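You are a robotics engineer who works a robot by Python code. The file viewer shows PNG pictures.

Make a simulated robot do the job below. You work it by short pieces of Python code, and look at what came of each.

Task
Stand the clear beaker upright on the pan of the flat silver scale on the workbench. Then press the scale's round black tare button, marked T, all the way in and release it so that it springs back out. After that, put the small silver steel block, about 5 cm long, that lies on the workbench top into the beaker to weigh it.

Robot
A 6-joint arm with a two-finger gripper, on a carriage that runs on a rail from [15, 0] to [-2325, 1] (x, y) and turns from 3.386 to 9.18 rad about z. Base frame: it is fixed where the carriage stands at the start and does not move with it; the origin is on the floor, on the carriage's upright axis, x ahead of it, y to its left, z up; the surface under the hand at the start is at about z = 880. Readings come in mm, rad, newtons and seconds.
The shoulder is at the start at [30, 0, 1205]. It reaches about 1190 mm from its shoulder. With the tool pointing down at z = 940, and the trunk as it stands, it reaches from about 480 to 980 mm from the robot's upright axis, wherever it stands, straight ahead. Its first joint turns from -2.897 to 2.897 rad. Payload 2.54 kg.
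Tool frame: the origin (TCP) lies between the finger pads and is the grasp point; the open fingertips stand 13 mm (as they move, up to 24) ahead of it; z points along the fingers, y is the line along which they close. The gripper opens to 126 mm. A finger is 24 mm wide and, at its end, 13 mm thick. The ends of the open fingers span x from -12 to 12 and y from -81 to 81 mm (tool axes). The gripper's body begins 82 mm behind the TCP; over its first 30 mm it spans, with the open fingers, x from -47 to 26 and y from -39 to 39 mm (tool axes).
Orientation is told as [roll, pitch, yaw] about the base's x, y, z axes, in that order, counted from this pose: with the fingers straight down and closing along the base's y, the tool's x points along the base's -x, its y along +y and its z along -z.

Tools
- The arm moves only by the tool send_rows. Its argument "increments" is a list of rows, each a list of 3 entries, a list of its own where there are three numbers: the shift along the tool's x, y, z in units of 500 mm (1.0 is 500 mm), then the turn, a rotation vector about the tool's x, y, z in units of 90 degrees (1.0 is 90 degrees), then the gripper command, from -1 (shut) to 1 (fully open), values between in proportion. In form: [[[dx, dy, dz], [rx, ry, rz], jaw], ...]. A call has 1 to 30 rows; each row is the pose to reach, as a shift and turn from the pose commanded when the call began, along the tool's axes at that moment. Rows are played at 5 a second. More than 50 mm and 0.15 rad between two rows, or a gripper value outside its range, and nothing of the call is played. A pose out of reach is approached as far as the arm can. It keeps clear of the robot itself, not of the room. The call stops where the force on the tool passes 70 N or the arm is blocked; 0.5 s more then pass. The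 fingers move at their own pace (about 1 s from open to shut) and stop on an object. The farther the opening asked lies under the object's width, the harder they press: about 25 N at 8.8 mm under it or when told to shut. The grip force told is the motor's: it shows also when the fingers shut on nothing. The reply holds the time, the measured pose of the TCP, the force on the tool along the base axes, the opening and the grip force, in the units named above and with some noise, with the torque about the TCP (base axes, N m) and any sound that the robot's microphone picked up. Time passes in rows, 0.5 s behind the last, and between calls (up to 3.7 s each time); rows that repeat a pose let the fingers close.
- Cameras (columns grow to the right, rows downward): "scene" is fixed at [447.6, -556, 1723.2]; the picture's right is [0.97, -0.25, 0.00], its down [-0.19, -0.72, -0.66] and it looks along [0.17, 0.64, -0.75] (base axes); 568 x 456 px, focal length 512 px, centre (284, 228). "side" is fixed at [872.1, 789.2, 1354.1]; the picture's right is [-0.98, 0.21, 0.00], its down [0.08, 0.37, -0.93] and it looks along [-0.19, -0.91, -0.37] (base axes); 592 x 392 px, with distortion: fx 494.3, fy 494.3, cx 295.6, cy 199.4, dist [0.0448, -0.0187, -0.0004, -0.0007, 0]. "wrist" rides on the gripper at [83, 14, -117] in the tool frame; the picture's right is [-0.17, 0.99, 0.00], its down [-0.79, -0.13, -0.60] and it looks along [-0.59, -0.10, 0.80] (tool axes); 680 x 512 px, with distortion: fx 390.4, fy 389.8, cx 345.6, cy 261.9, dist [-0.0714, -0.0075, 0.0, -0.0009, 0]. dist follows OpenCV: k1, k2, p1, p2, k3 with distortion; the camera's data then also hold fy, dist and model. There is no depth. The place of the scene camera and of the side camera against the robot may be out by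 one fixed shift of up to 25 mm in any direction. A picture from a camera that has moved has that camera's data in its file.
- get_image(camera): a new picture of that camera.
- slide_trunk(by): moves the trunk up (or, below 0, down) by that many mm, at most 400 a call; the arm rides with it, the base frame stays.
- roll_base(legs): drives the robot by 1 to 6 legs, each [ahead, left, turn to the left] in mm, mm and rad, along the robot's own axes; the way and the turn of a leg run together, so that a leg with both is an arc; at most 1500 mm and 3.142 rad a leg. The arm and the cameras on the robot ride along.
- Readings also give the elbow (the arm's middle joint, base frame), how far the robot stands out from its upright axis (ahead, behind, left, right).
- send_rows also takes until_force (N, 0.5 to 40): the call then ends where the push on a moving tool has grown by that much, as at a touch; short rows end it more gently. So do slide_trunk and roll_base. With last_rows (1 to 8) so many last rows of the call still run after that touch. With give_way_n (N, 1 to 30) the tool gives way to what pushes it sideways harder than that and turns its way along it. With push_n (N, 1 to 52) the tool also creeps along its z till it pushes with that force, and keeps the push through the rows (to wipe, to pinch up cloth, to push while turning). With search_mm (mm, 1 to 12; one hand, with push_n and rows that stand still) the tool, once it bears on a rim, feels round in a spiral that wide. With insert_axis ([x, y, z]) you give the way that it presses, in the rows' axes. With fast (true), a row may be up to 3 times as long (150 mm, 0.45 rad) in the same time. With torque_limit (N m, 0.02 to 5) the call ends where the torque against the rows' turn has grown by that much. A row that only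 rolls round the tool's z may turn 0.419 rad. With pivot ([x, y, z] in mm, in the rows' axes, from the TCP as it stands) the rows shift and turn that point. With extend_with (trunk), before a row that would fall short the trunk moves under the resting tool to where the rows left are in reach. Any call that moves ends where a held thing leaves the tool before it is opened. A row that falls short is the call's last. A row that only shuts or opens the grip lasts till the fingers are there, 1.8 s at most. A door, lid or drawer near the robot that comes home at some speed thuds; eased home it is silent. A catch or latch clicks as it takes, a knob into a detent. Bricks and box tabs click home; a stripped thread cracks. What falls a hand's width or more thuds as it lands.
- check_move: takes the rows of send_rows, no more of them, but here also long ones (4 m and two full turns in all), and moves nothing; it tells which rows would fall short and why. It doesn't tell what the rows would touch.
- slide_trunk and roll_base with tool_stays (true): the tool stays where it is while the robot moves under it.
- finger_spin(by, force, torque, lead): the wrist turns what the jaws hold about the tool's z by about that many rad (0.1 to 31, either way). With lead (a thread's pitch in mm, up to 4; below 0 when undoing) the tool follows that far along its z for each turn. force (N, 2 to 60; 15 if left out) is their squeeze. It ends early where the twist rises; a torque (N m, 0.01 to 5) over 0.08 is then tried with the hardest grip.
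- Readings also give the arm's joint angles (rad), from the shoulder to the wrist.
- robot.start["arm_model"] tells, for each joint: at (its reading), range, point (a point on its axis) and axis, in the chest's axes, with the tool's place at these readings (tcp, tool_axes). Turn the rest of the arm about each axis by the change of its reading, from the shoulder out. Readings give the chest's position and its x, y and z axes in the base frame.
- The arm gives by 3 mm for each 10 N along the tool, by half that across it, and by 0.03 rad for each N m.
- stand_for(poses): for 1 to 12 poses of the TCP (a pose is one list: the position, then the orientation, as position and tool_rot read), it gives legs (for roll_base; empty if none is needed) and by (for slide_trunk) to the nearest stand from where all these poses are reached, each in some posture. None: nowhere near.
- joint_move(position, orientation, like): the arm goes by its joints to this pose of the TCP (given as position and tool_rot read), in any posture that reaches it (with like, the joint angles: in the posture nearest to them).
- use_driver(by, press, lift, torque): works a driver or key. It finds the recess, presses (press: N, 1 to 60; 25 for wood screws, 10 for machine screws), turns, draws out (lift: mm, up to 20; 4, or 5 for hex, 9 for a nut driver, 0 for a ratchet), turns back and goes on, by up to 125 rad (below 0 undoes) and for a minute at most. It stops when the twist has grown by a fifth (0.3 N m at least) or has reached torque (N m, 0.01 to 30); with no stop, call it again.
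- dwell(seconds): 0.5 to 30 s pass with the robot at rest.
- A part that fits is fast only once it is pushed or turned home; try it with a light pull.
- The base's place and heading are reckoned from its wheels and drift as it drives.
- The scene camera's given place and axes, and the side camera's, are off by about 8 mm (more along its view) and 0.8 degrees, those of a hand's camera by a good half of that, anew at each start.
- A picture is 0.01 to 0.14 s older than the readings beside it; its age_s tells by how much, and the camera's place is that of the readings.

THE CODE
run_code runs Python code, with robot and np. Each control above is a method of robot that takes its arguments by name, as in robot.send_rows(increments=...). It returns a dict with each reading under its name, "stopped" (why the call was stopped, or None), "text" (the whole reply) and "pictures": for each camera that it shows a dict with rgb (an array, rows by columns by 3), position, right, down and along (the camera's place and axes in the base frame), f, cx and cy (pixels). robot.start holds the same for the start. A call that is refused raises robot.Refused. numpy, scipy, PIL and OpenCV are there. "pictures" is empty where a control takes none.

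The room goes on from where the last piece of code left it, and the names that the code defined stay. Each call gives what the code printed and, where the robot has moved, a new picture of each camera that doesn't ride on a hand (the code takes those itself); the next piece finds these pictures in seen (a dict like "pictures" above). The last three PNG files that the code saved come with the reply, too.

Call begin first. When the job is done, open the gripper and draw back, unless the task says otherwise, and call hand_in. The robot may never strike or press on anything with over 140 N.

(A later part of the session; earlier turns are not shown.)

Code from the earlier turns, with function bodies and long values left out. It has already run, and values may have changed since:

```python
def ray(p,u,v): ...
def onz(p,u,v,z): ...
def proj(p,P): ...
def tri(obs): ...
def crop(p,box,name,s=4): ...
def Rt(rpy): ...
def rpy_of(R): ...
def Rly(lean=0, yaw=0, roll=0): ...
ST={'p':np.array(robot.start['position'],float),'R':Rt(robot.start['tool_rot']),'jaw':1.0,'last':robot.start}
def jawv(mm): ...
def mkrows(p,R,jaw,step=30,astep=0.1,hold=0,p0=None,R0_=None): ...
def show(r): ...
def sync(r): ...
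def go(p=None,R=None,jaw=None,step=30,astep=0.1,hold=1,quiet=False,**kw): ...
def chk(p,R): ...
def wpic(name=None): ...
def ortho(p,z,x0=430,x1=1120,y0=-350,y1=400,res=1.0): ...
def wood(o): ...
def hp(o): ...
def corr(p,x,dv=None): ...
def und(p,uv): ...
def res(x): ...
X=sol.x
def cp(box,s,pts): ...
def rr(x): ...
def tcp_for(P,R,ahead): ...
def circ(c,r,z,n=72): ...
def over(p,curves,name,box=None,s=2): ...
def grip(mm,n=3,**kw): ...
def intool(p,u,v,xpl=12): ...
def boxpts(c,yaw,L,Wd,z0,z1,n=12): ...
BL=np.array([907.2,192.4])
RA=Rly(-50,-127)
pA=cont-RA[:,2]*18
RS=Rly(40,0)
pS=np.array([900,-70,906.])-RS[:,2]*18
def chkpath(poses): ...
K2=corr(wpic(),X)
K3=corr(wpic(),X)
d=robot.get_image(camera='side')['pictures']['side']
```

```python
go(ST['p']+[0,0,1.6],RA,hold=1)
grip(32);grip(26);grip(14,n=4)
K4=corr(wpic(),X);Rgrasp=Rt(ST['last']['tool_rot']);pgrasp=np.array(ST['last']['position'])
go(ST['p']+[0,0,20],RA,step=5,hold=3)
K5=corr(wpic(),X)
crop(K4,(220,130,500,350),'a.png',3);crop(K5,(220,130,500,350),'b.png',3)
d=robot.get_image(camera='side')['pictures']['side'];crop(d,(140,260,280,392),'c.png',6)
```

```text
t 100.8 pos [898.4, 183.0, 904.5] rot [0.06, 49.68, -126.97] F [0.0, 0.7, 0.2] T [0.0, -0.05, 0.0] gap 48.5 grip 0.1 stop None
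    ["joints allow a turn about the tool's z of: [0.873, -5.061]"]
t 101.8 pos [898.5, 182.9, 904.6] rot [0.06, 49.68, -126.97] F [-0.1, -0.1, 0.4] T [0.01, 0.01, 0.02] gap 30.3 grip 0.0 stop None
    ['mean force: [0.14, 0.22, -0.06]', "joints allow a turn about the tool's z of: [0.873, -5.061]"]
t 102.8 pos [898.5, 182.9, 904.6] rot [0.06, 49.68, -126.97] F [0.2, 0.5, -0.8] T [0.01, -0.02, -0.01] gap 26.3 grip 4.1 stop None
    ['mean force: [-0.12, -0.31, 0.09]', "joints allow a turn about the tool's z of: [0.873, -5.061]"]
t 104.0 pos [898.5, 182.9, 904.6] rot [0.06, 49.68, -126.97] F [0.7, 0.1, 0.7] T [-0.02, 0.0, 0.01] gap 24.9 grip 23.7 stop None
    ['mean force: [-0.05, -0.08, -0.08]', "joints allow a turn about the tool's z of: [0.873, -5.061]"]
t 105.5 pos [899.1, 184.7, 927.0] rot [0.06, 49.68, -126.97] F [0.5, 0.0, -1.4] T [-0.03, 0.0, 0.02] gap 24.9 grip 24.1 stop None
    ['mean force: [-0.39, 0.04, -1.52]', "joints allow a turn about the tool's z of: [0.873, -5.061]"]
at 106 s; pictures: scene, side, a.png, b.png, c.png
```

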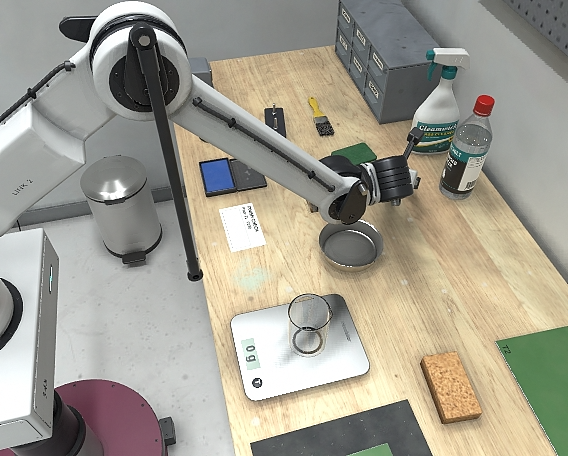

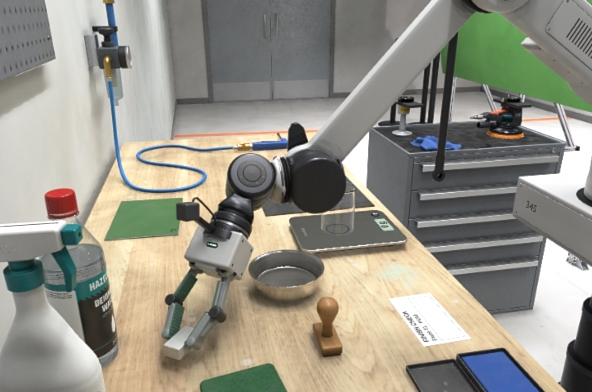

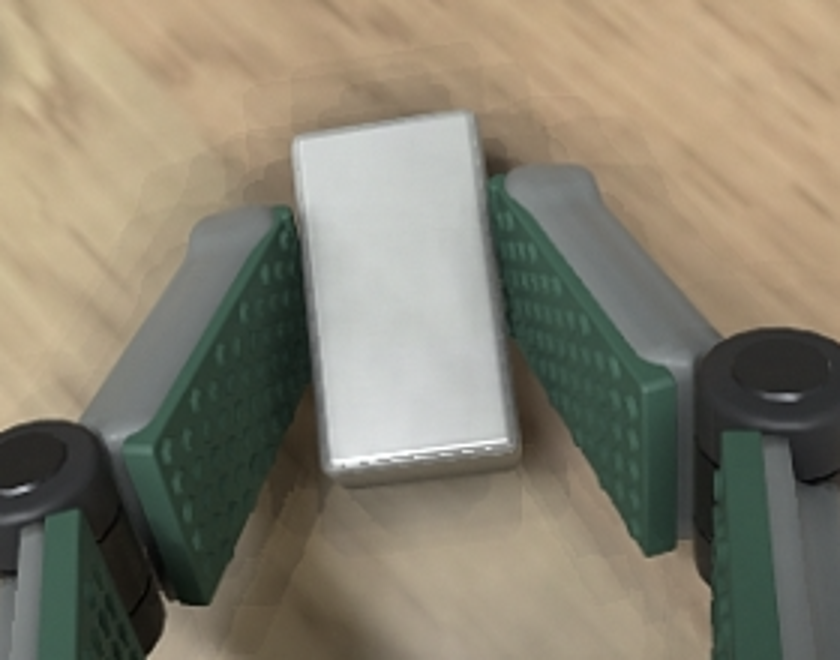

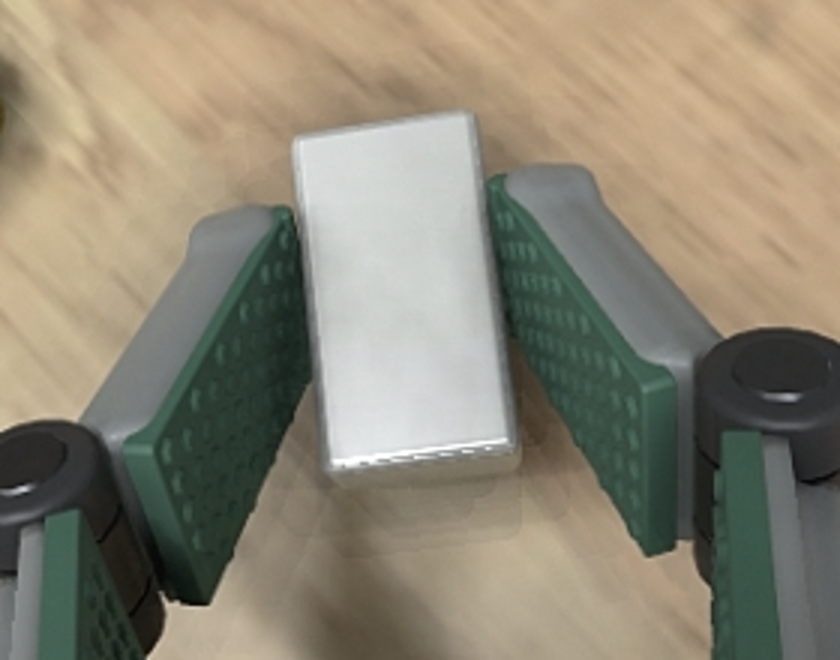

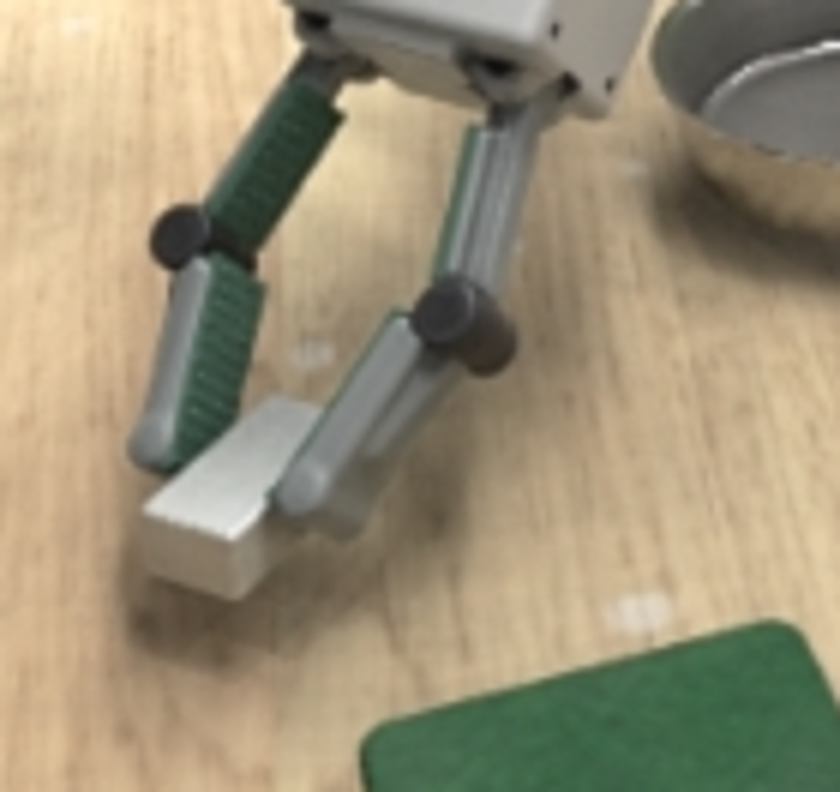

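```python
cb=Rgrasp.T@(np.array([*BL,888.7])-pgrasp);print(cb)
RS=Rly(40.3,0)
SP=np.array([890,-80.])
pS=np.array([*SP,880+23.5])-RS@cb;print(pS)
go(pA+[-10,-15,75],RA,step=15,hold=0)
go([850,70,1030],Rly(-20,-127),step=20,astep=0.08,hold=0)
go([840,0,1050],Rly(0,-100),step=20,astep=0.09,hold=0)
go([850,-60,1050],Rly(0,0),step=20,astep=0.1,hold=0)
go(pS+[0,0,50],RS,step=15,astep=0.07,hold=3)
K6=corr(wpic('a.png'),X)
crop(K6,(220,130,500,350),'b.png',3)
```

```text
[-3.8  1.2 20.1]
[874.1 -81.2 916.3]
t 106.8 pos [891.1, 168.8, 979.5] rot [0.06, 49.62, -126.97] F [-0.4, -0.3, -2.2] T [-0.01, 0.03, 0.02] gap 24.9 grip 23.4 stop None
    ["joints allow a turn about the tool's z of: [0.873, -5.061]"]
t 108.8 pos [851.7, 72.3, 1028.7] rot [-0.11, 20.11, -126.8] F [-0.7, -0.1, -2.1] T [-0.01, 0.02, 0.0] gap 24.9 grip 23.0 stop None
    ["joints allow a turn about the tool's z of: [0.698, -5.061]"]
t 110.7 pos [840.2, -0.6, 1048.1] rot [0.0, -0.11, -99.92] F [-0.2, -0.7, -1.8] T [-0.01, 0.0, -0.01] gap 24.9 grip 24.2 stop None
    ["joints allow a turn about the tool's z of: [1.222, -4.712]"]
t 114.8 pos [850.8, -59.1, 1049.0] rot [-0.17, -0.06, -0.11] F [0.4, -0.2, -1.4] T [0.01, -0.03, 0.01] gap 24.9 grip 23.2 stop None
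    ["joints allow a turn about the tool's z of: [2.967, -2.793]"]
t 117.7 pos [874.6, -80.6, 966.1] rot [-0.23, -39.94, -0.11] F [1.0, 0.3, -1.0] T [0.04, 0.02, 0.0] gap 24.9 grip 23.6 stop None
    ['mean force: [0.29, -0.32, -2.19]', "joints allow a turn about the tool's z of: [3.142, -2.793]"]
at 118 s; pictures: scene, side, a.png, b.png
```

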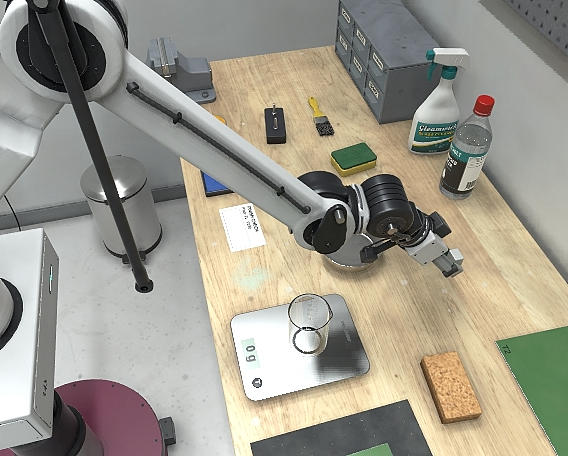

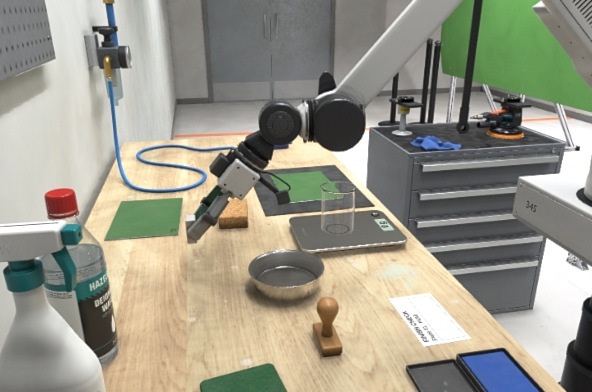

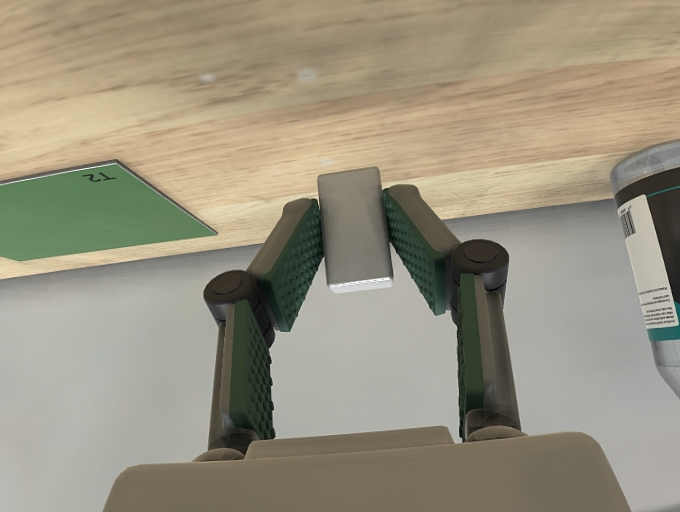

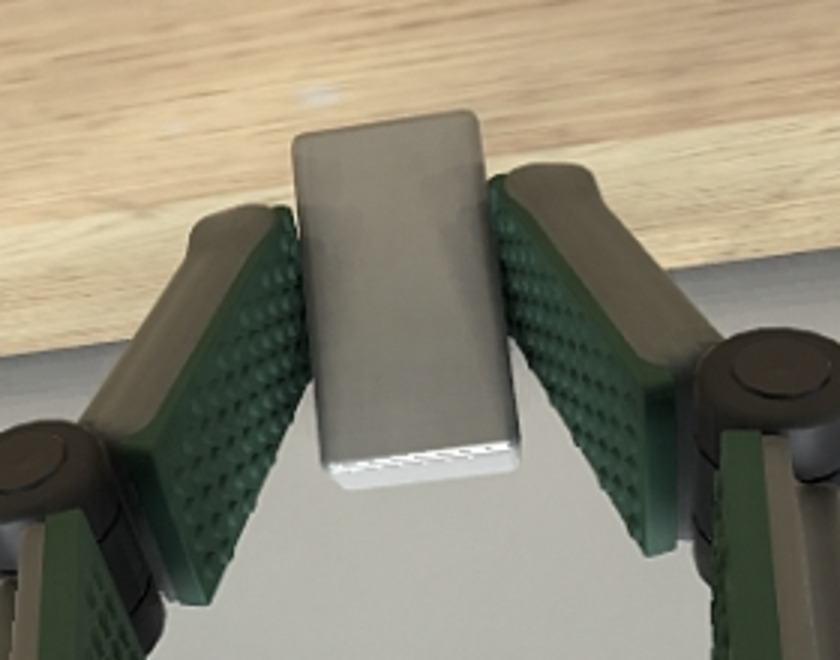

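```python
SP=np.array([910,-75.])
pS=np.array([*SP,880+23.5])-RS@cb
go(pS+[0,0,30],RS,step=10,hold=1)
go(pS+[0,0,7],RS,step=5,hold=2,until_force=4)
r=go(pS-[0,0,6],RS,step=0.6,hold=0,until_force=2.5)
show(robot.dwell(seconds=0.6))
K7=corr(wpic(),X)
crop(K7,(220,130,500,350),'b.png',3)
d=robot.get_image(camera='side')['pictures']['side'];crop(d,(150,170,310,300),'c.png',6)
```

```text
t 118.9 pos [894.3, -72.9, 946.5] rot [-0.17, -39.94, -0.11] F [-0.1, 0.5, -2.1] T [0.01, 0.04, 0.0] gap 24.9 grip 23.7 stop None
    ["joints allow a turn about the tool's z of: [3.142, -2.793]"]
t 120.6 pos [893.9, -74.5, 922.7] rot [-0.23, -39.94, -0.11] F [0.7, -0.3, -1.9] T [-0.02, 0.02, -0.02] gap 24.9 grip 23.6 stop None
    ['mean force: [0.38, -0.22, -1.8]', "joints allow a turn about the tool's z of: [3.142, -2.793]"]
t 124.3 pos [894.6, -75.8, 917.0] rot [-0.29, -40.05, 0.11] F [-0.4, 0.2, 0.1] T [0.01, -0.02, 0.0] gap 24.9 grip 23.5 stop stopped in row 16: the force on the tool changed by as much as was asked; the commanded pose now lies on the row's line, as far along as the tool got
    ["joints allow a turn about the tool's z of: [3.142, -2.793]", "stopped in row 16: the force on the tool changed by as much as was asked; the commanded pose now lies on the row's line, as far along as the tool got"]
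t 124.9 pos [894.6, -75.8, 917.0] rot [-0.23, -39.99, 0.0] F [-0.6, -0.4, 1.2] T [0.01, 0.01, -0.01] gap 24.9 grip 23.5 stop None
    ['mean force: [-0.34, 0.08, 0.0]']
at 125 s; pictures: scene, side, b.png, c.png
```

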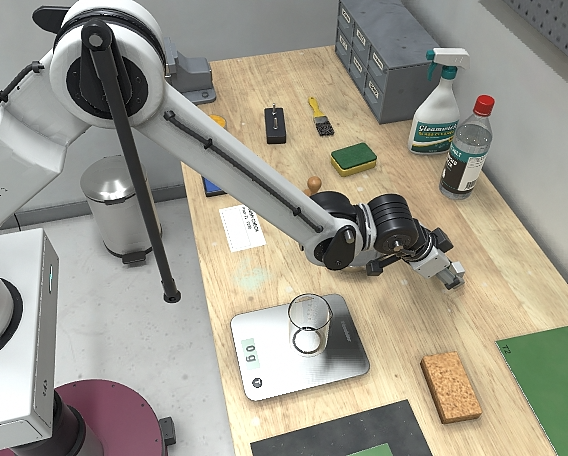

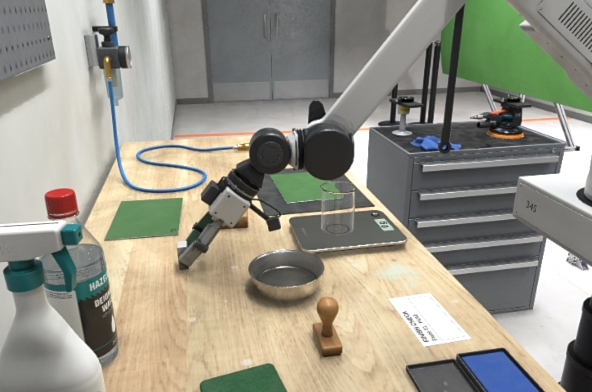

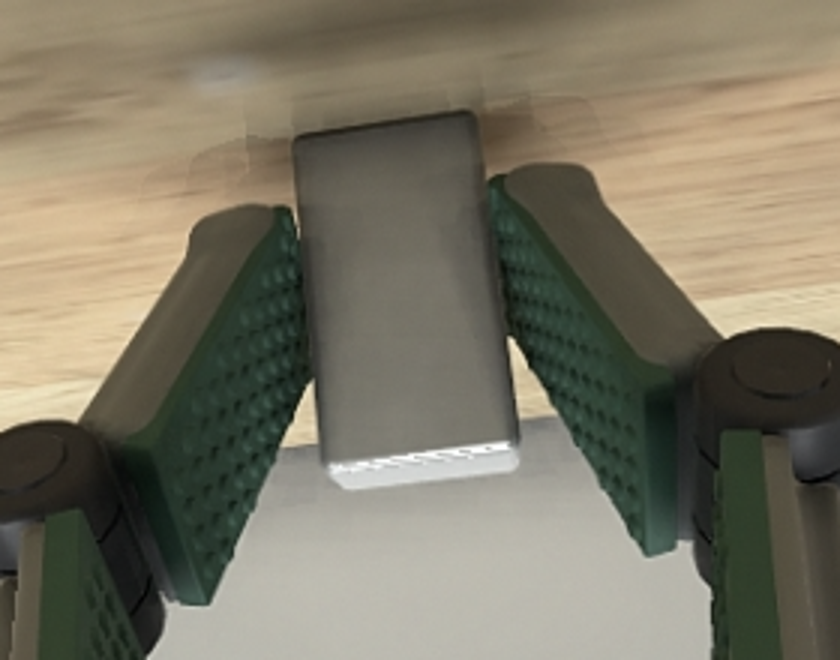

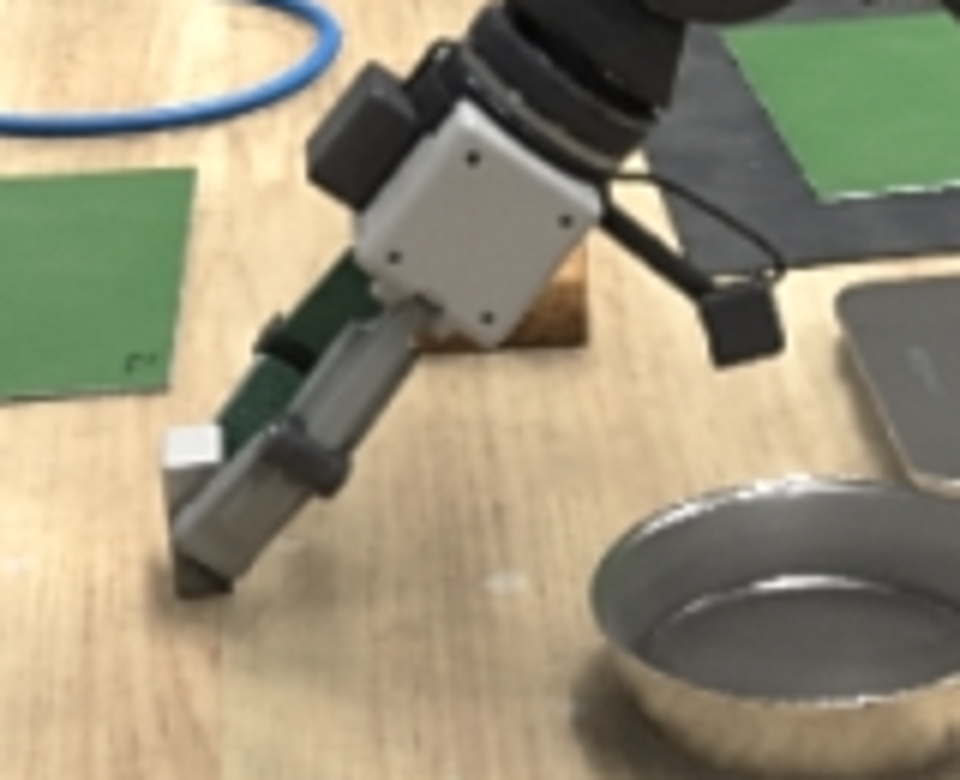

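```python
SB=(np.array(ST['last']['position'])+Rt(ST['last']['tool_rot'])@cb);print('block centre',SB)
grip(25.5,n=2);grip(31);grip(50)
go(ST['p']-RS[:,2]*45+[0,0,15],RS,step=10,hold=1)
K8=corr(wpic(),X)
go([880,-75,1020],Rly(0,0),step=15,astep=0.08,hold=2)
K9=corr(wpic(),X)
go([SB[0],SB[1]-15,1000],Rly(0,90),jaw=jawv(36),astep=0.1,hold=3)
K10=corr(wpic(),X)
for K,n in((K8,'a.png'),(K9,'b.png'),(K10,'c.png')):
    u,v=proj(K,SB)[0];u=int(u);v=int(v)
    over(K,boxpts(SB,0,17,25,880,927),n,(u-70,v-70,u+70,v+70),6);print(u-70,v-70)
```

```text
block centre [910.4 -74.7 904.1]
t 125.4 pos [894.5, -75.8, 916.9] rot [-0.34, -40.57, 0.11] F [0.2, 0.6, -0.5] T [0.03, 0.04, 0.0] gap 26.1 grip 3.1 stop None
    ['mean force: [-0.12, 0.44, -0.12]', "joints allow a turn about the tool's z of: [3.142, -2.793]"]
t 126.2 pos [894.5, -75.8, 916.9] rot [-0.34, -40.57, 0.11] F [0.0, 0.4, -0.3] T [0.01, -0.01, 0.02] gap 30.2 grip 0.0 stop None
    ['mean force: [-0.19, 0.42, 0.25]', "joints allow a turn about the tool's z of: [3.142, -2.793]"]
t 127.2 pos [894.5, -75.8, 916.9] rot [-0.34, -40.57, 0.11] F [-0.1, -0.2, 0.2] T [0.04, -0.03, 0.0] gap 48.9 grip 0.0 stop None
    ['mean force: [0.24, -0.07, 0.01]', "joints allow a turn about the tool's z of: [3.142, -2.793]"]
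t 129.1 pos [866.6, -77.9, 965.3] rot [-0.34, -40.57, 0.11] F [0.9, -0.3, 0.3] T [0.02, -0.01, -0.04] gap 48.9 grip 0.0 stop None
    ["joints allow a turn about the tool's z of: [3.142, -2.793]"]
t 131.6 pos [880.3, -75.2, 1018.4] rot [-0.06, -0.57, 0.06] F [-0.6, 0.9, 0.3] T [0.0, 0.01, -0.02] gap 48.9 grip 0.0 stop None
    ['mean force: [-0.04, 0.27, 0.38]', "joints allow a turn about the tool's z of: [2.967, -2.793]"]
t 135.5 pos [910.8, -87.8, 1000.1] rot [-0.06, 0.06, 90.13] F [-0.6, 0.2, 0.0] T [0.0, 0.01, 0.02] gap 34.9 grip 0.0 stop None
    ['mean force: [0.55, 0.03, 0.1]', "joints allow a turn about the tool's z of: [4.538, -1.222]"]
286 86
289 114
283 103
at 136 s; pictures: scene, side, a.png, b.png, c.png
```

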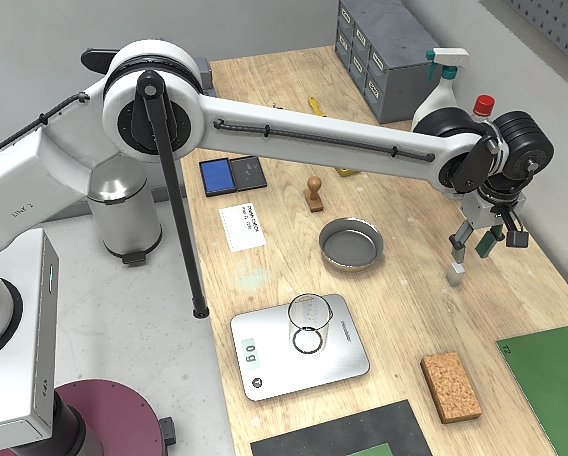

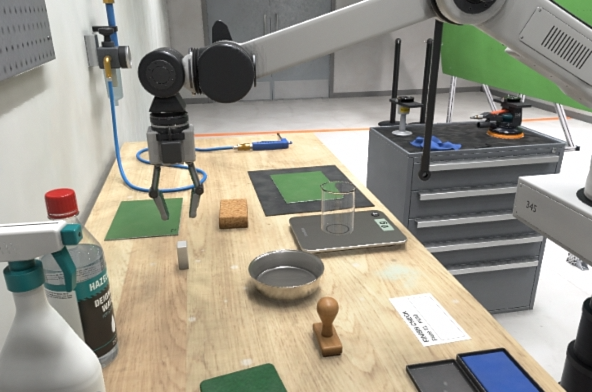

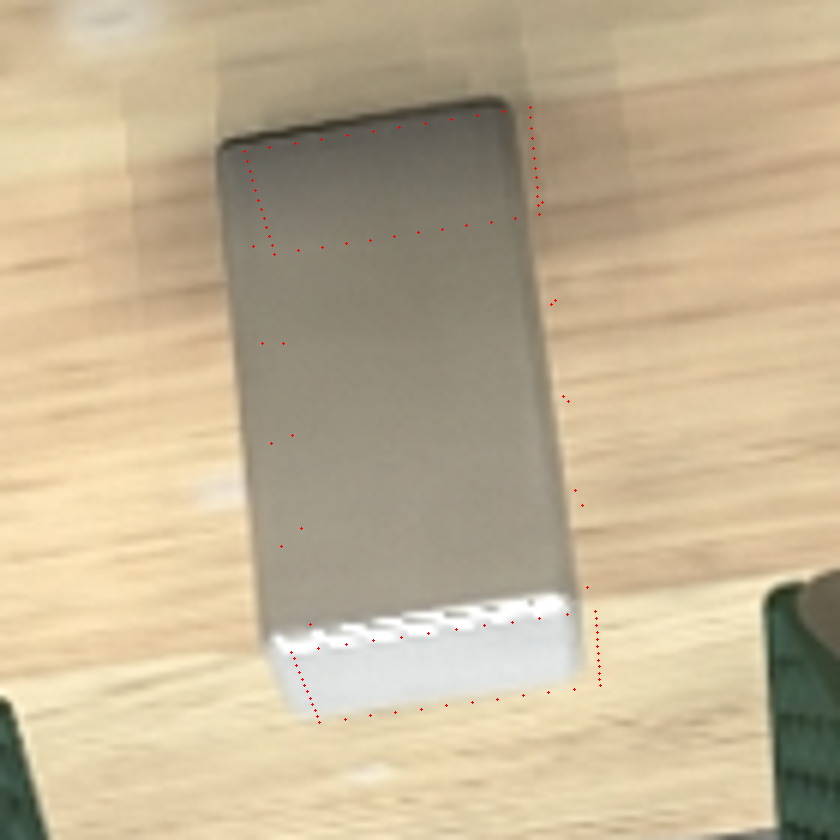

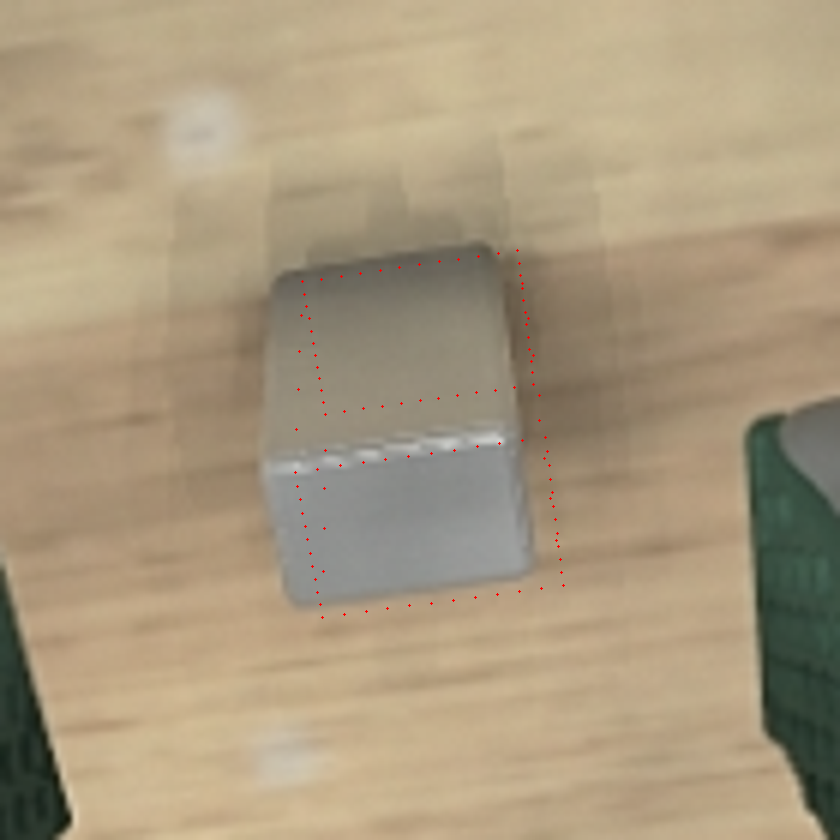

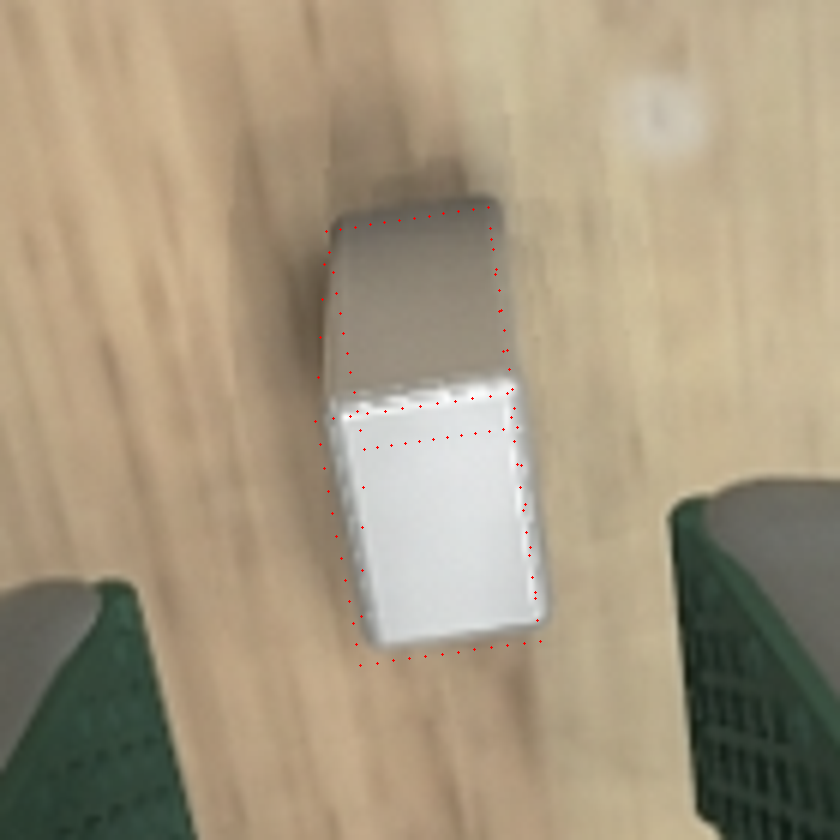

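```python
RI=Rly(0,90)
sync(ST['last'])
go([910.2,-76.7,965],RI,step=10,hold=2)
sync(ST['last'])
go([910.2,-76.7,940],RI,step=4,hold=3,until_force=3)
K11=corr(wpic(),X)
over(K11,boxpts([909.3,-76.7],0,17,25,880,927),'a.png',(270,90,440,260),5)
```

```text
t 136.8 pos [910.6, -78.0, 964.9] rot [-0.17, 0.06, 90.13] F [0.2, 0.5, 0.0] T [-0.01, 0.02, -0.03] gap 34.9 grip 0.0 stop None
    ['mean force: [0.25, -0.1, -0.16]', "joints allow a turn about the tool's z of: [4.538, -1.222]"]
t 139.0 pos [908.7, -78.7, 939.5] rot [-0.17, 0.06, 90.13] F [-0.5, 0.5, 0.3] T [-0.01, 0.01, 0.02] gap 34.9 grip 0.1 stop None
    ['mean force: [-0.29, 0.13, 0.0]', "joints allow a turn about the tool's z of: [4.538, -1.222]"]
at 139 s; pictures: scene, side, a.png
```

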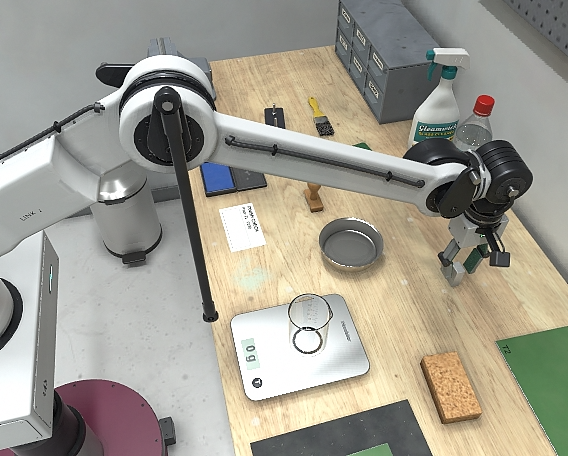

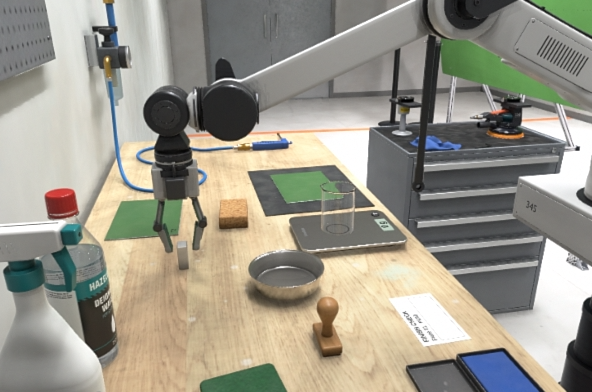

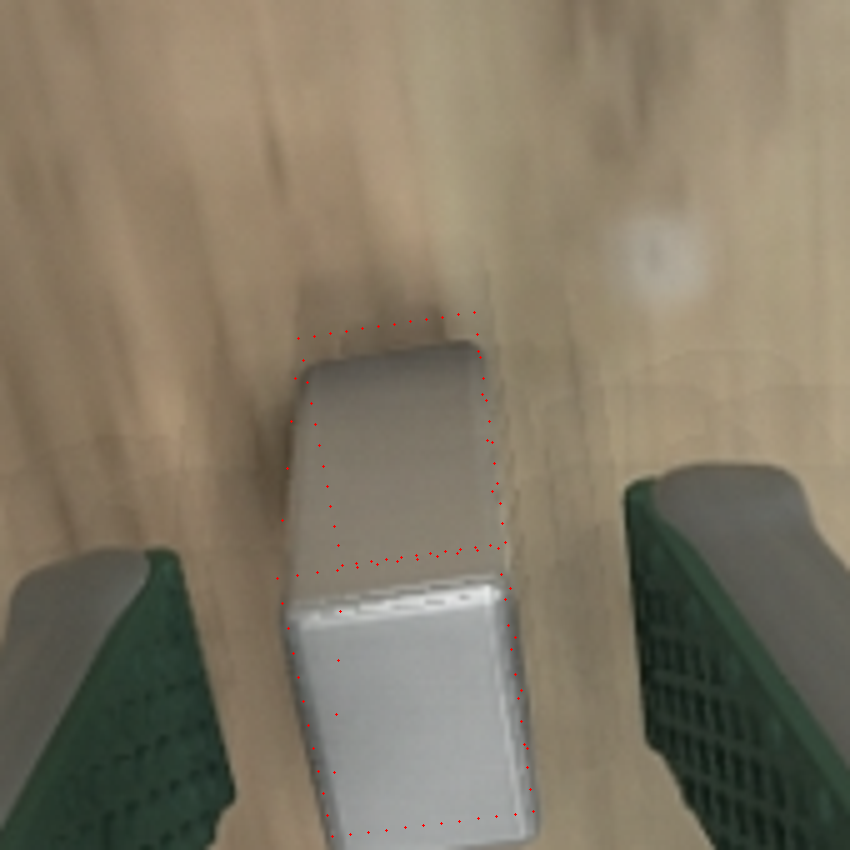

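```python
go(ST['p']+[1.0,3.0,0.3],RI,hold=3)
K12=corr(wpic(),X)
c=K12['tcp']+K12['Rtool']@np.array([0,1.2,0])
over(K12,boxpts(c,0,17,25,880,927),'a.png',(270,110,440,280),5)
```

```text
t 139.9 pos [910.8, -75.9, 940.0] rot [-0.17, 0.06, 90.13] F [0.0, -0.4, -0.3] T [0.0, 0.03, -0.02] gap 34.9 grip 0.2 stop None
    ['mean force: [0.08, 0.02, 0.2]', "joints allow a turn about the tool's z of: [4.538, -1.222]"]
at 140 s; pictures: scene, side, a.png
```

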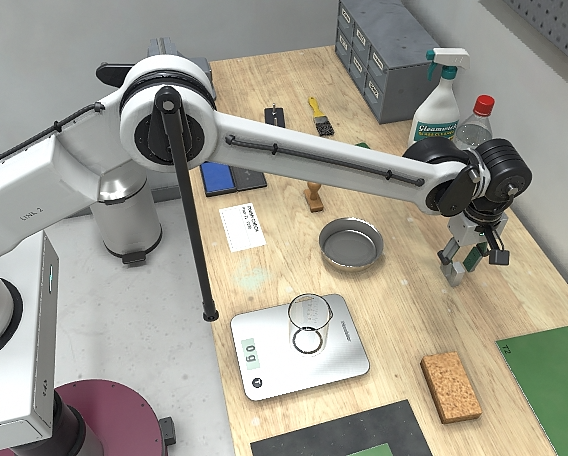

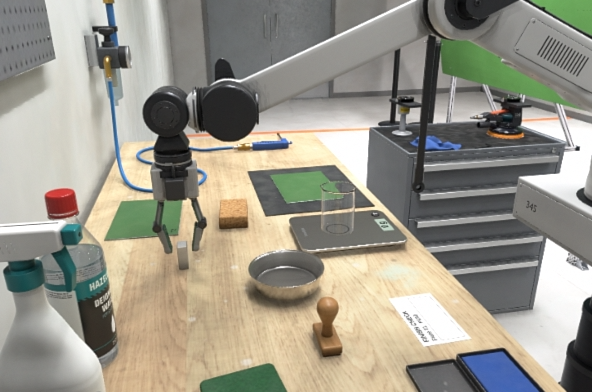

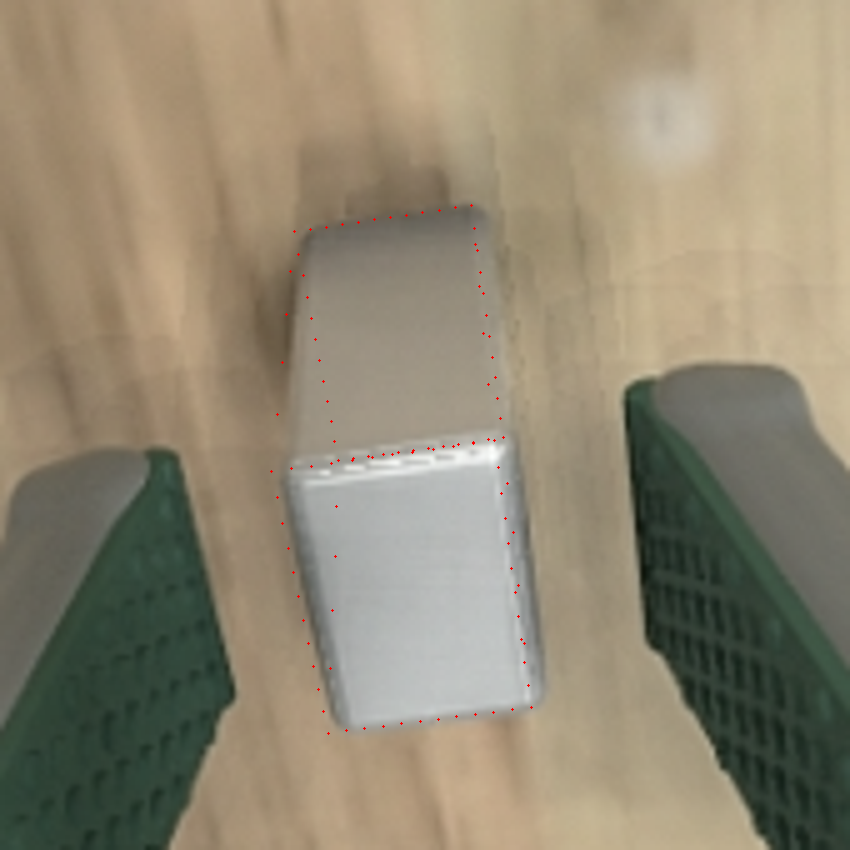

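```python
grip(24);grip(19.5);grip(9,n=4)
K13=corr(wpic(),X)
go(ST['p']+[0,0,12],RI,step=3,hold=5)
K14=corr(wpic(),X)
crop(K13,(230,120,480,340),'a.png',4);crop(K14,(230,120,480,340),'b.png',4)
d=robot.get_image(camera='side')['pictures']['side'];crop(d,(130,150,230,280),'c.png',8)
```

```text
t 140.9 pos [910.8, -75.9, 940.0] rot [-0.17, 0.06, 90.13] F [0.1, -0.8, -0.2] T [0.02, 0.0, -0.01] gap 22.7 grip 0.1 stop None
    ['mean force: [-0.17, 0.15, -0.02]', "joints allow a turn about the tool's z of: [4.538, -1.222]"]
t 141.9 pos [910.7, -75.9, 940.1] rot [-0.17, 0.06, 90.13] F [0.0, 0.9, -1.1] T [0.0, 0.0, -0.01] gap 18.1 grip 0.0 stop None
    ['mean force: [0.06, 0.11, 0.36]', "joints allow a turn about the tool's z of: [4.538, -1.222]"]
t 143.3 pos [910.7, -75.8, 940.1] rot [-0.17, 0.06, 90.13] F [0.0, 0.3, -0.3] T [-0.01, -0.02, -0.01] gap 17.5 grip 25.0 stop None
    ['mean force: [-0.16, -0.05, -0.08]', "joints allow a turn about the tool's z of: [4.538, -1.222]"]
t 145.2 pos [910.2, -73.4, 952.2] rot [-0.17, 0.06, 90.13] F [0.4, -0.2, -1.6] T [0.01, 0.0, 0.01] gap 17.5 grip 24.9 stop None
    ['mean force: [-0.16, 0.15, -1.55]', "joints allow a turn about the tool's z of: [4.538, -1.222]"]
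at 145 s; pictures: scene, side, a.png, b.png, c.png
```

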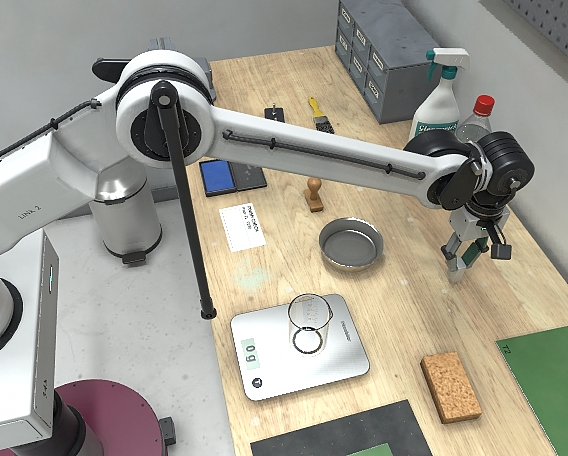

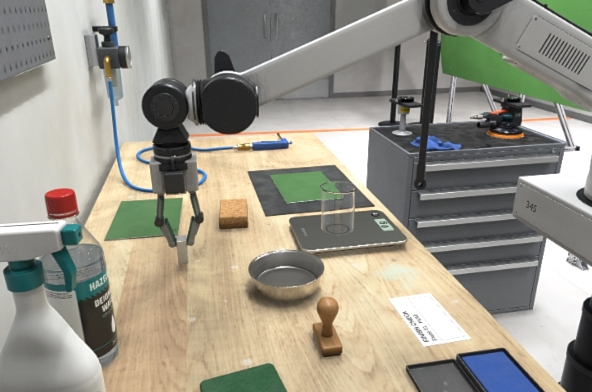

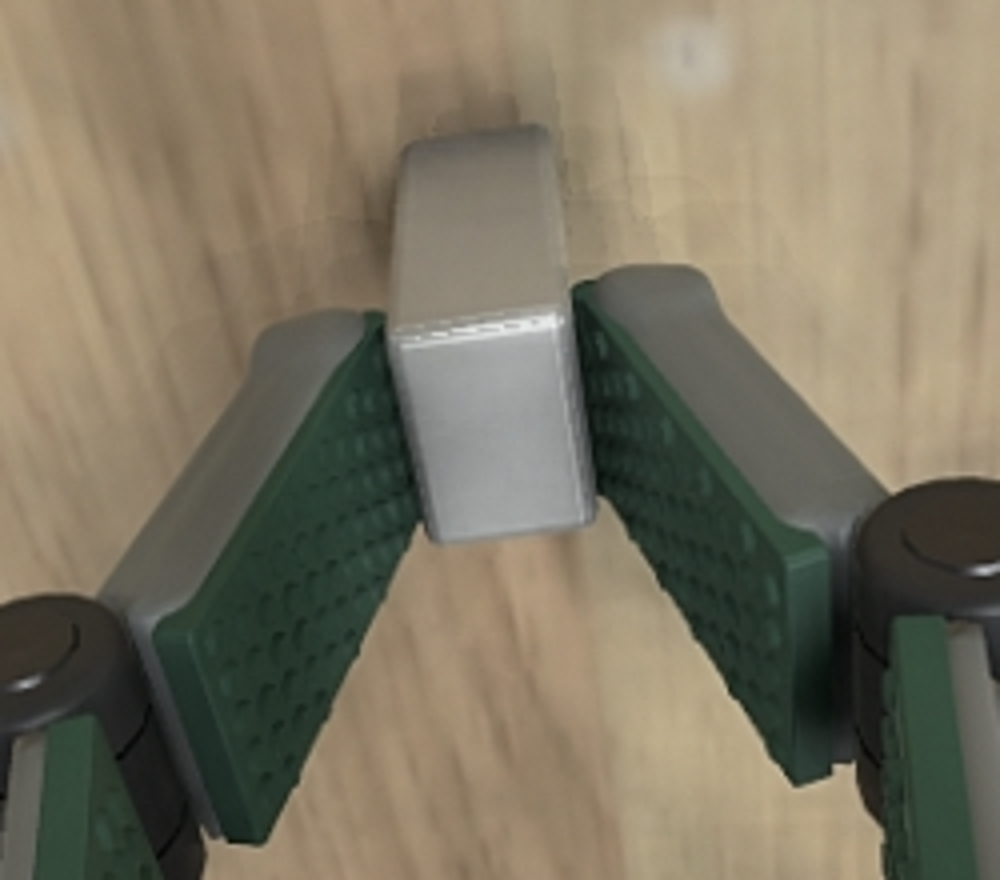

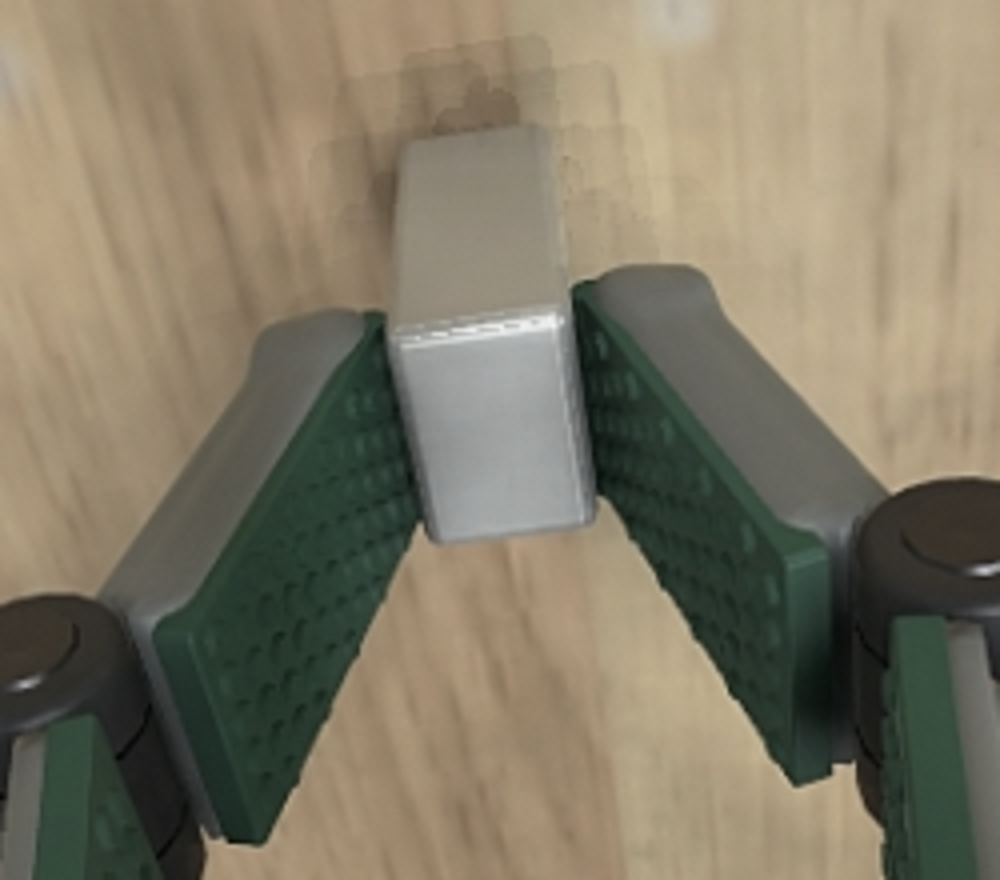

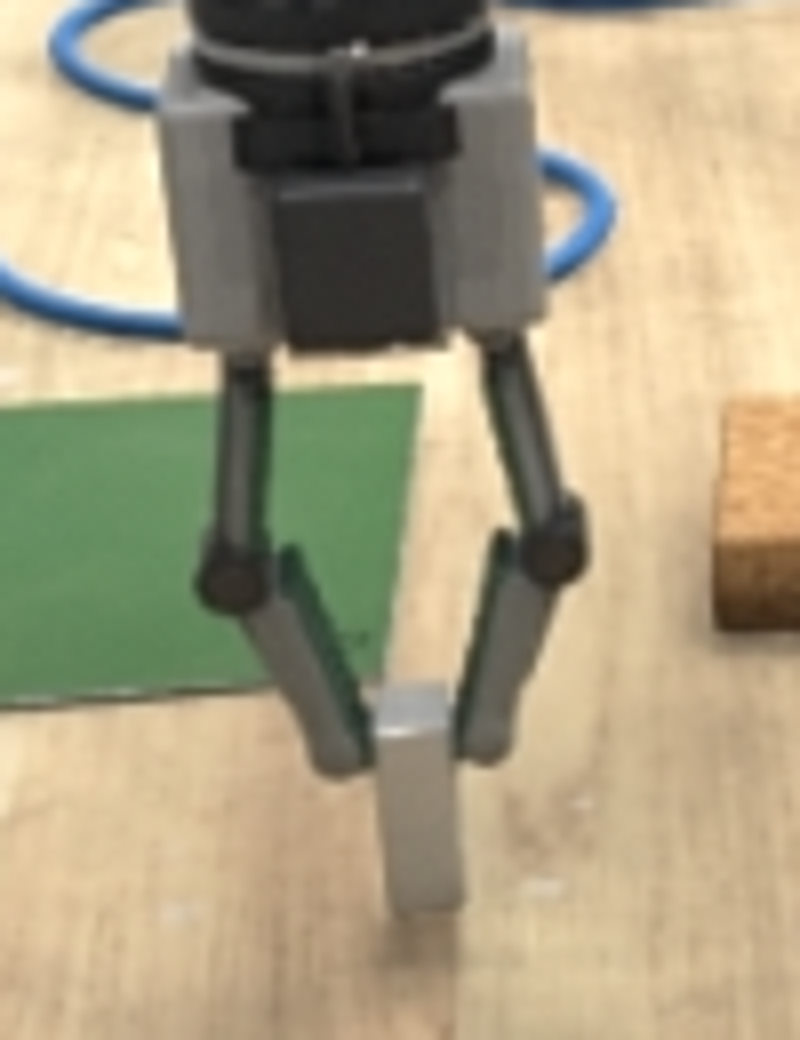

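```python
for pt in [(255,350),(245,378),(175,485),(103,592),(712,285),(725,322),(805,408),(885,493)]:
    uv=cp((230,120),4,[pt])[0];print(pt,intool(K14,*uv,12),intool(K14,*uv,11))
go([900,-80,1090],RI,step=15,hold=0)
go([589,-139,1095],RI,step=18,hold=2)
sync(ST['last'])
go([589,-139,1070],RI,step=8,hold=3)
K15=corr(wpic(),X)
BK2=np.array([589,-139.])
over(K15,[circ(BK2,34.6,996),circ(BK2,34.6,900)],'a.png',(200,20,520,300),4)
```

```text
(255, 350) [ 12.  -19.7  17.3] [ 11.  -20.2  19.2]
(245, 378) [ 12.  -20.1  12.1] [ 11.  -20.6  13.9]
(175, 485) [ 12.  -24.4  -5. ] [ 11.  -25.   -3.5]
(103, 592) [ 12.  -28.2 -19.3] [ 11.  -28.8 -17.9]
(712, 285) [12.  25.  17.5] [11.  25.1 19.3]
(725, 322) [12.  25.2 10. ] [11.  25.4 11.8]
(805, 408) [12.  29.7 -6.1] [11.  29.9 -4.6]
(885, 493) [ 12.   33.5 -19.4] [ 11.   33.8 -18.1]
t 147.9 pos [898.9, -80.6, 1088.2] rot [-0.17, 0.06, 90.13] F [0.0, 0.3, -1.5] T [0.02, -0.03, 0.01] gap 17.5 grip 24.7 stop None
    ["joints allow a turn about the tool's z of: [4.538, -1.222]"]
t 152.0 pos [587.6, -138.9, 1093.1] rot [-0.17, -0.06, 90.13] F [-0.1, -0.6, -2.3] T [-0.03, 0.02, 0.01] gap 17.5 grip 24.8 stop None
    ['mean force: [-0.77, -0.59, -1.52]', "joints allow a turn about the tool's z of: [4.712, -1.047]"]
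t 153.2 pos [587.7, -139.2, 1072.2] rot [-0.11, 0.0, 89.61] F [0.5, 0.3, -1.6] T [0.01, -0.01, 0.02] gap 17.5 grip 24.6 stop None
    ['mean force: [0.19, 0.31, -2.02]', "joints allow a turn about the tool's z of: [4.712, -1.047]"]
at 153 s; pictures: scene, side, a.png
```

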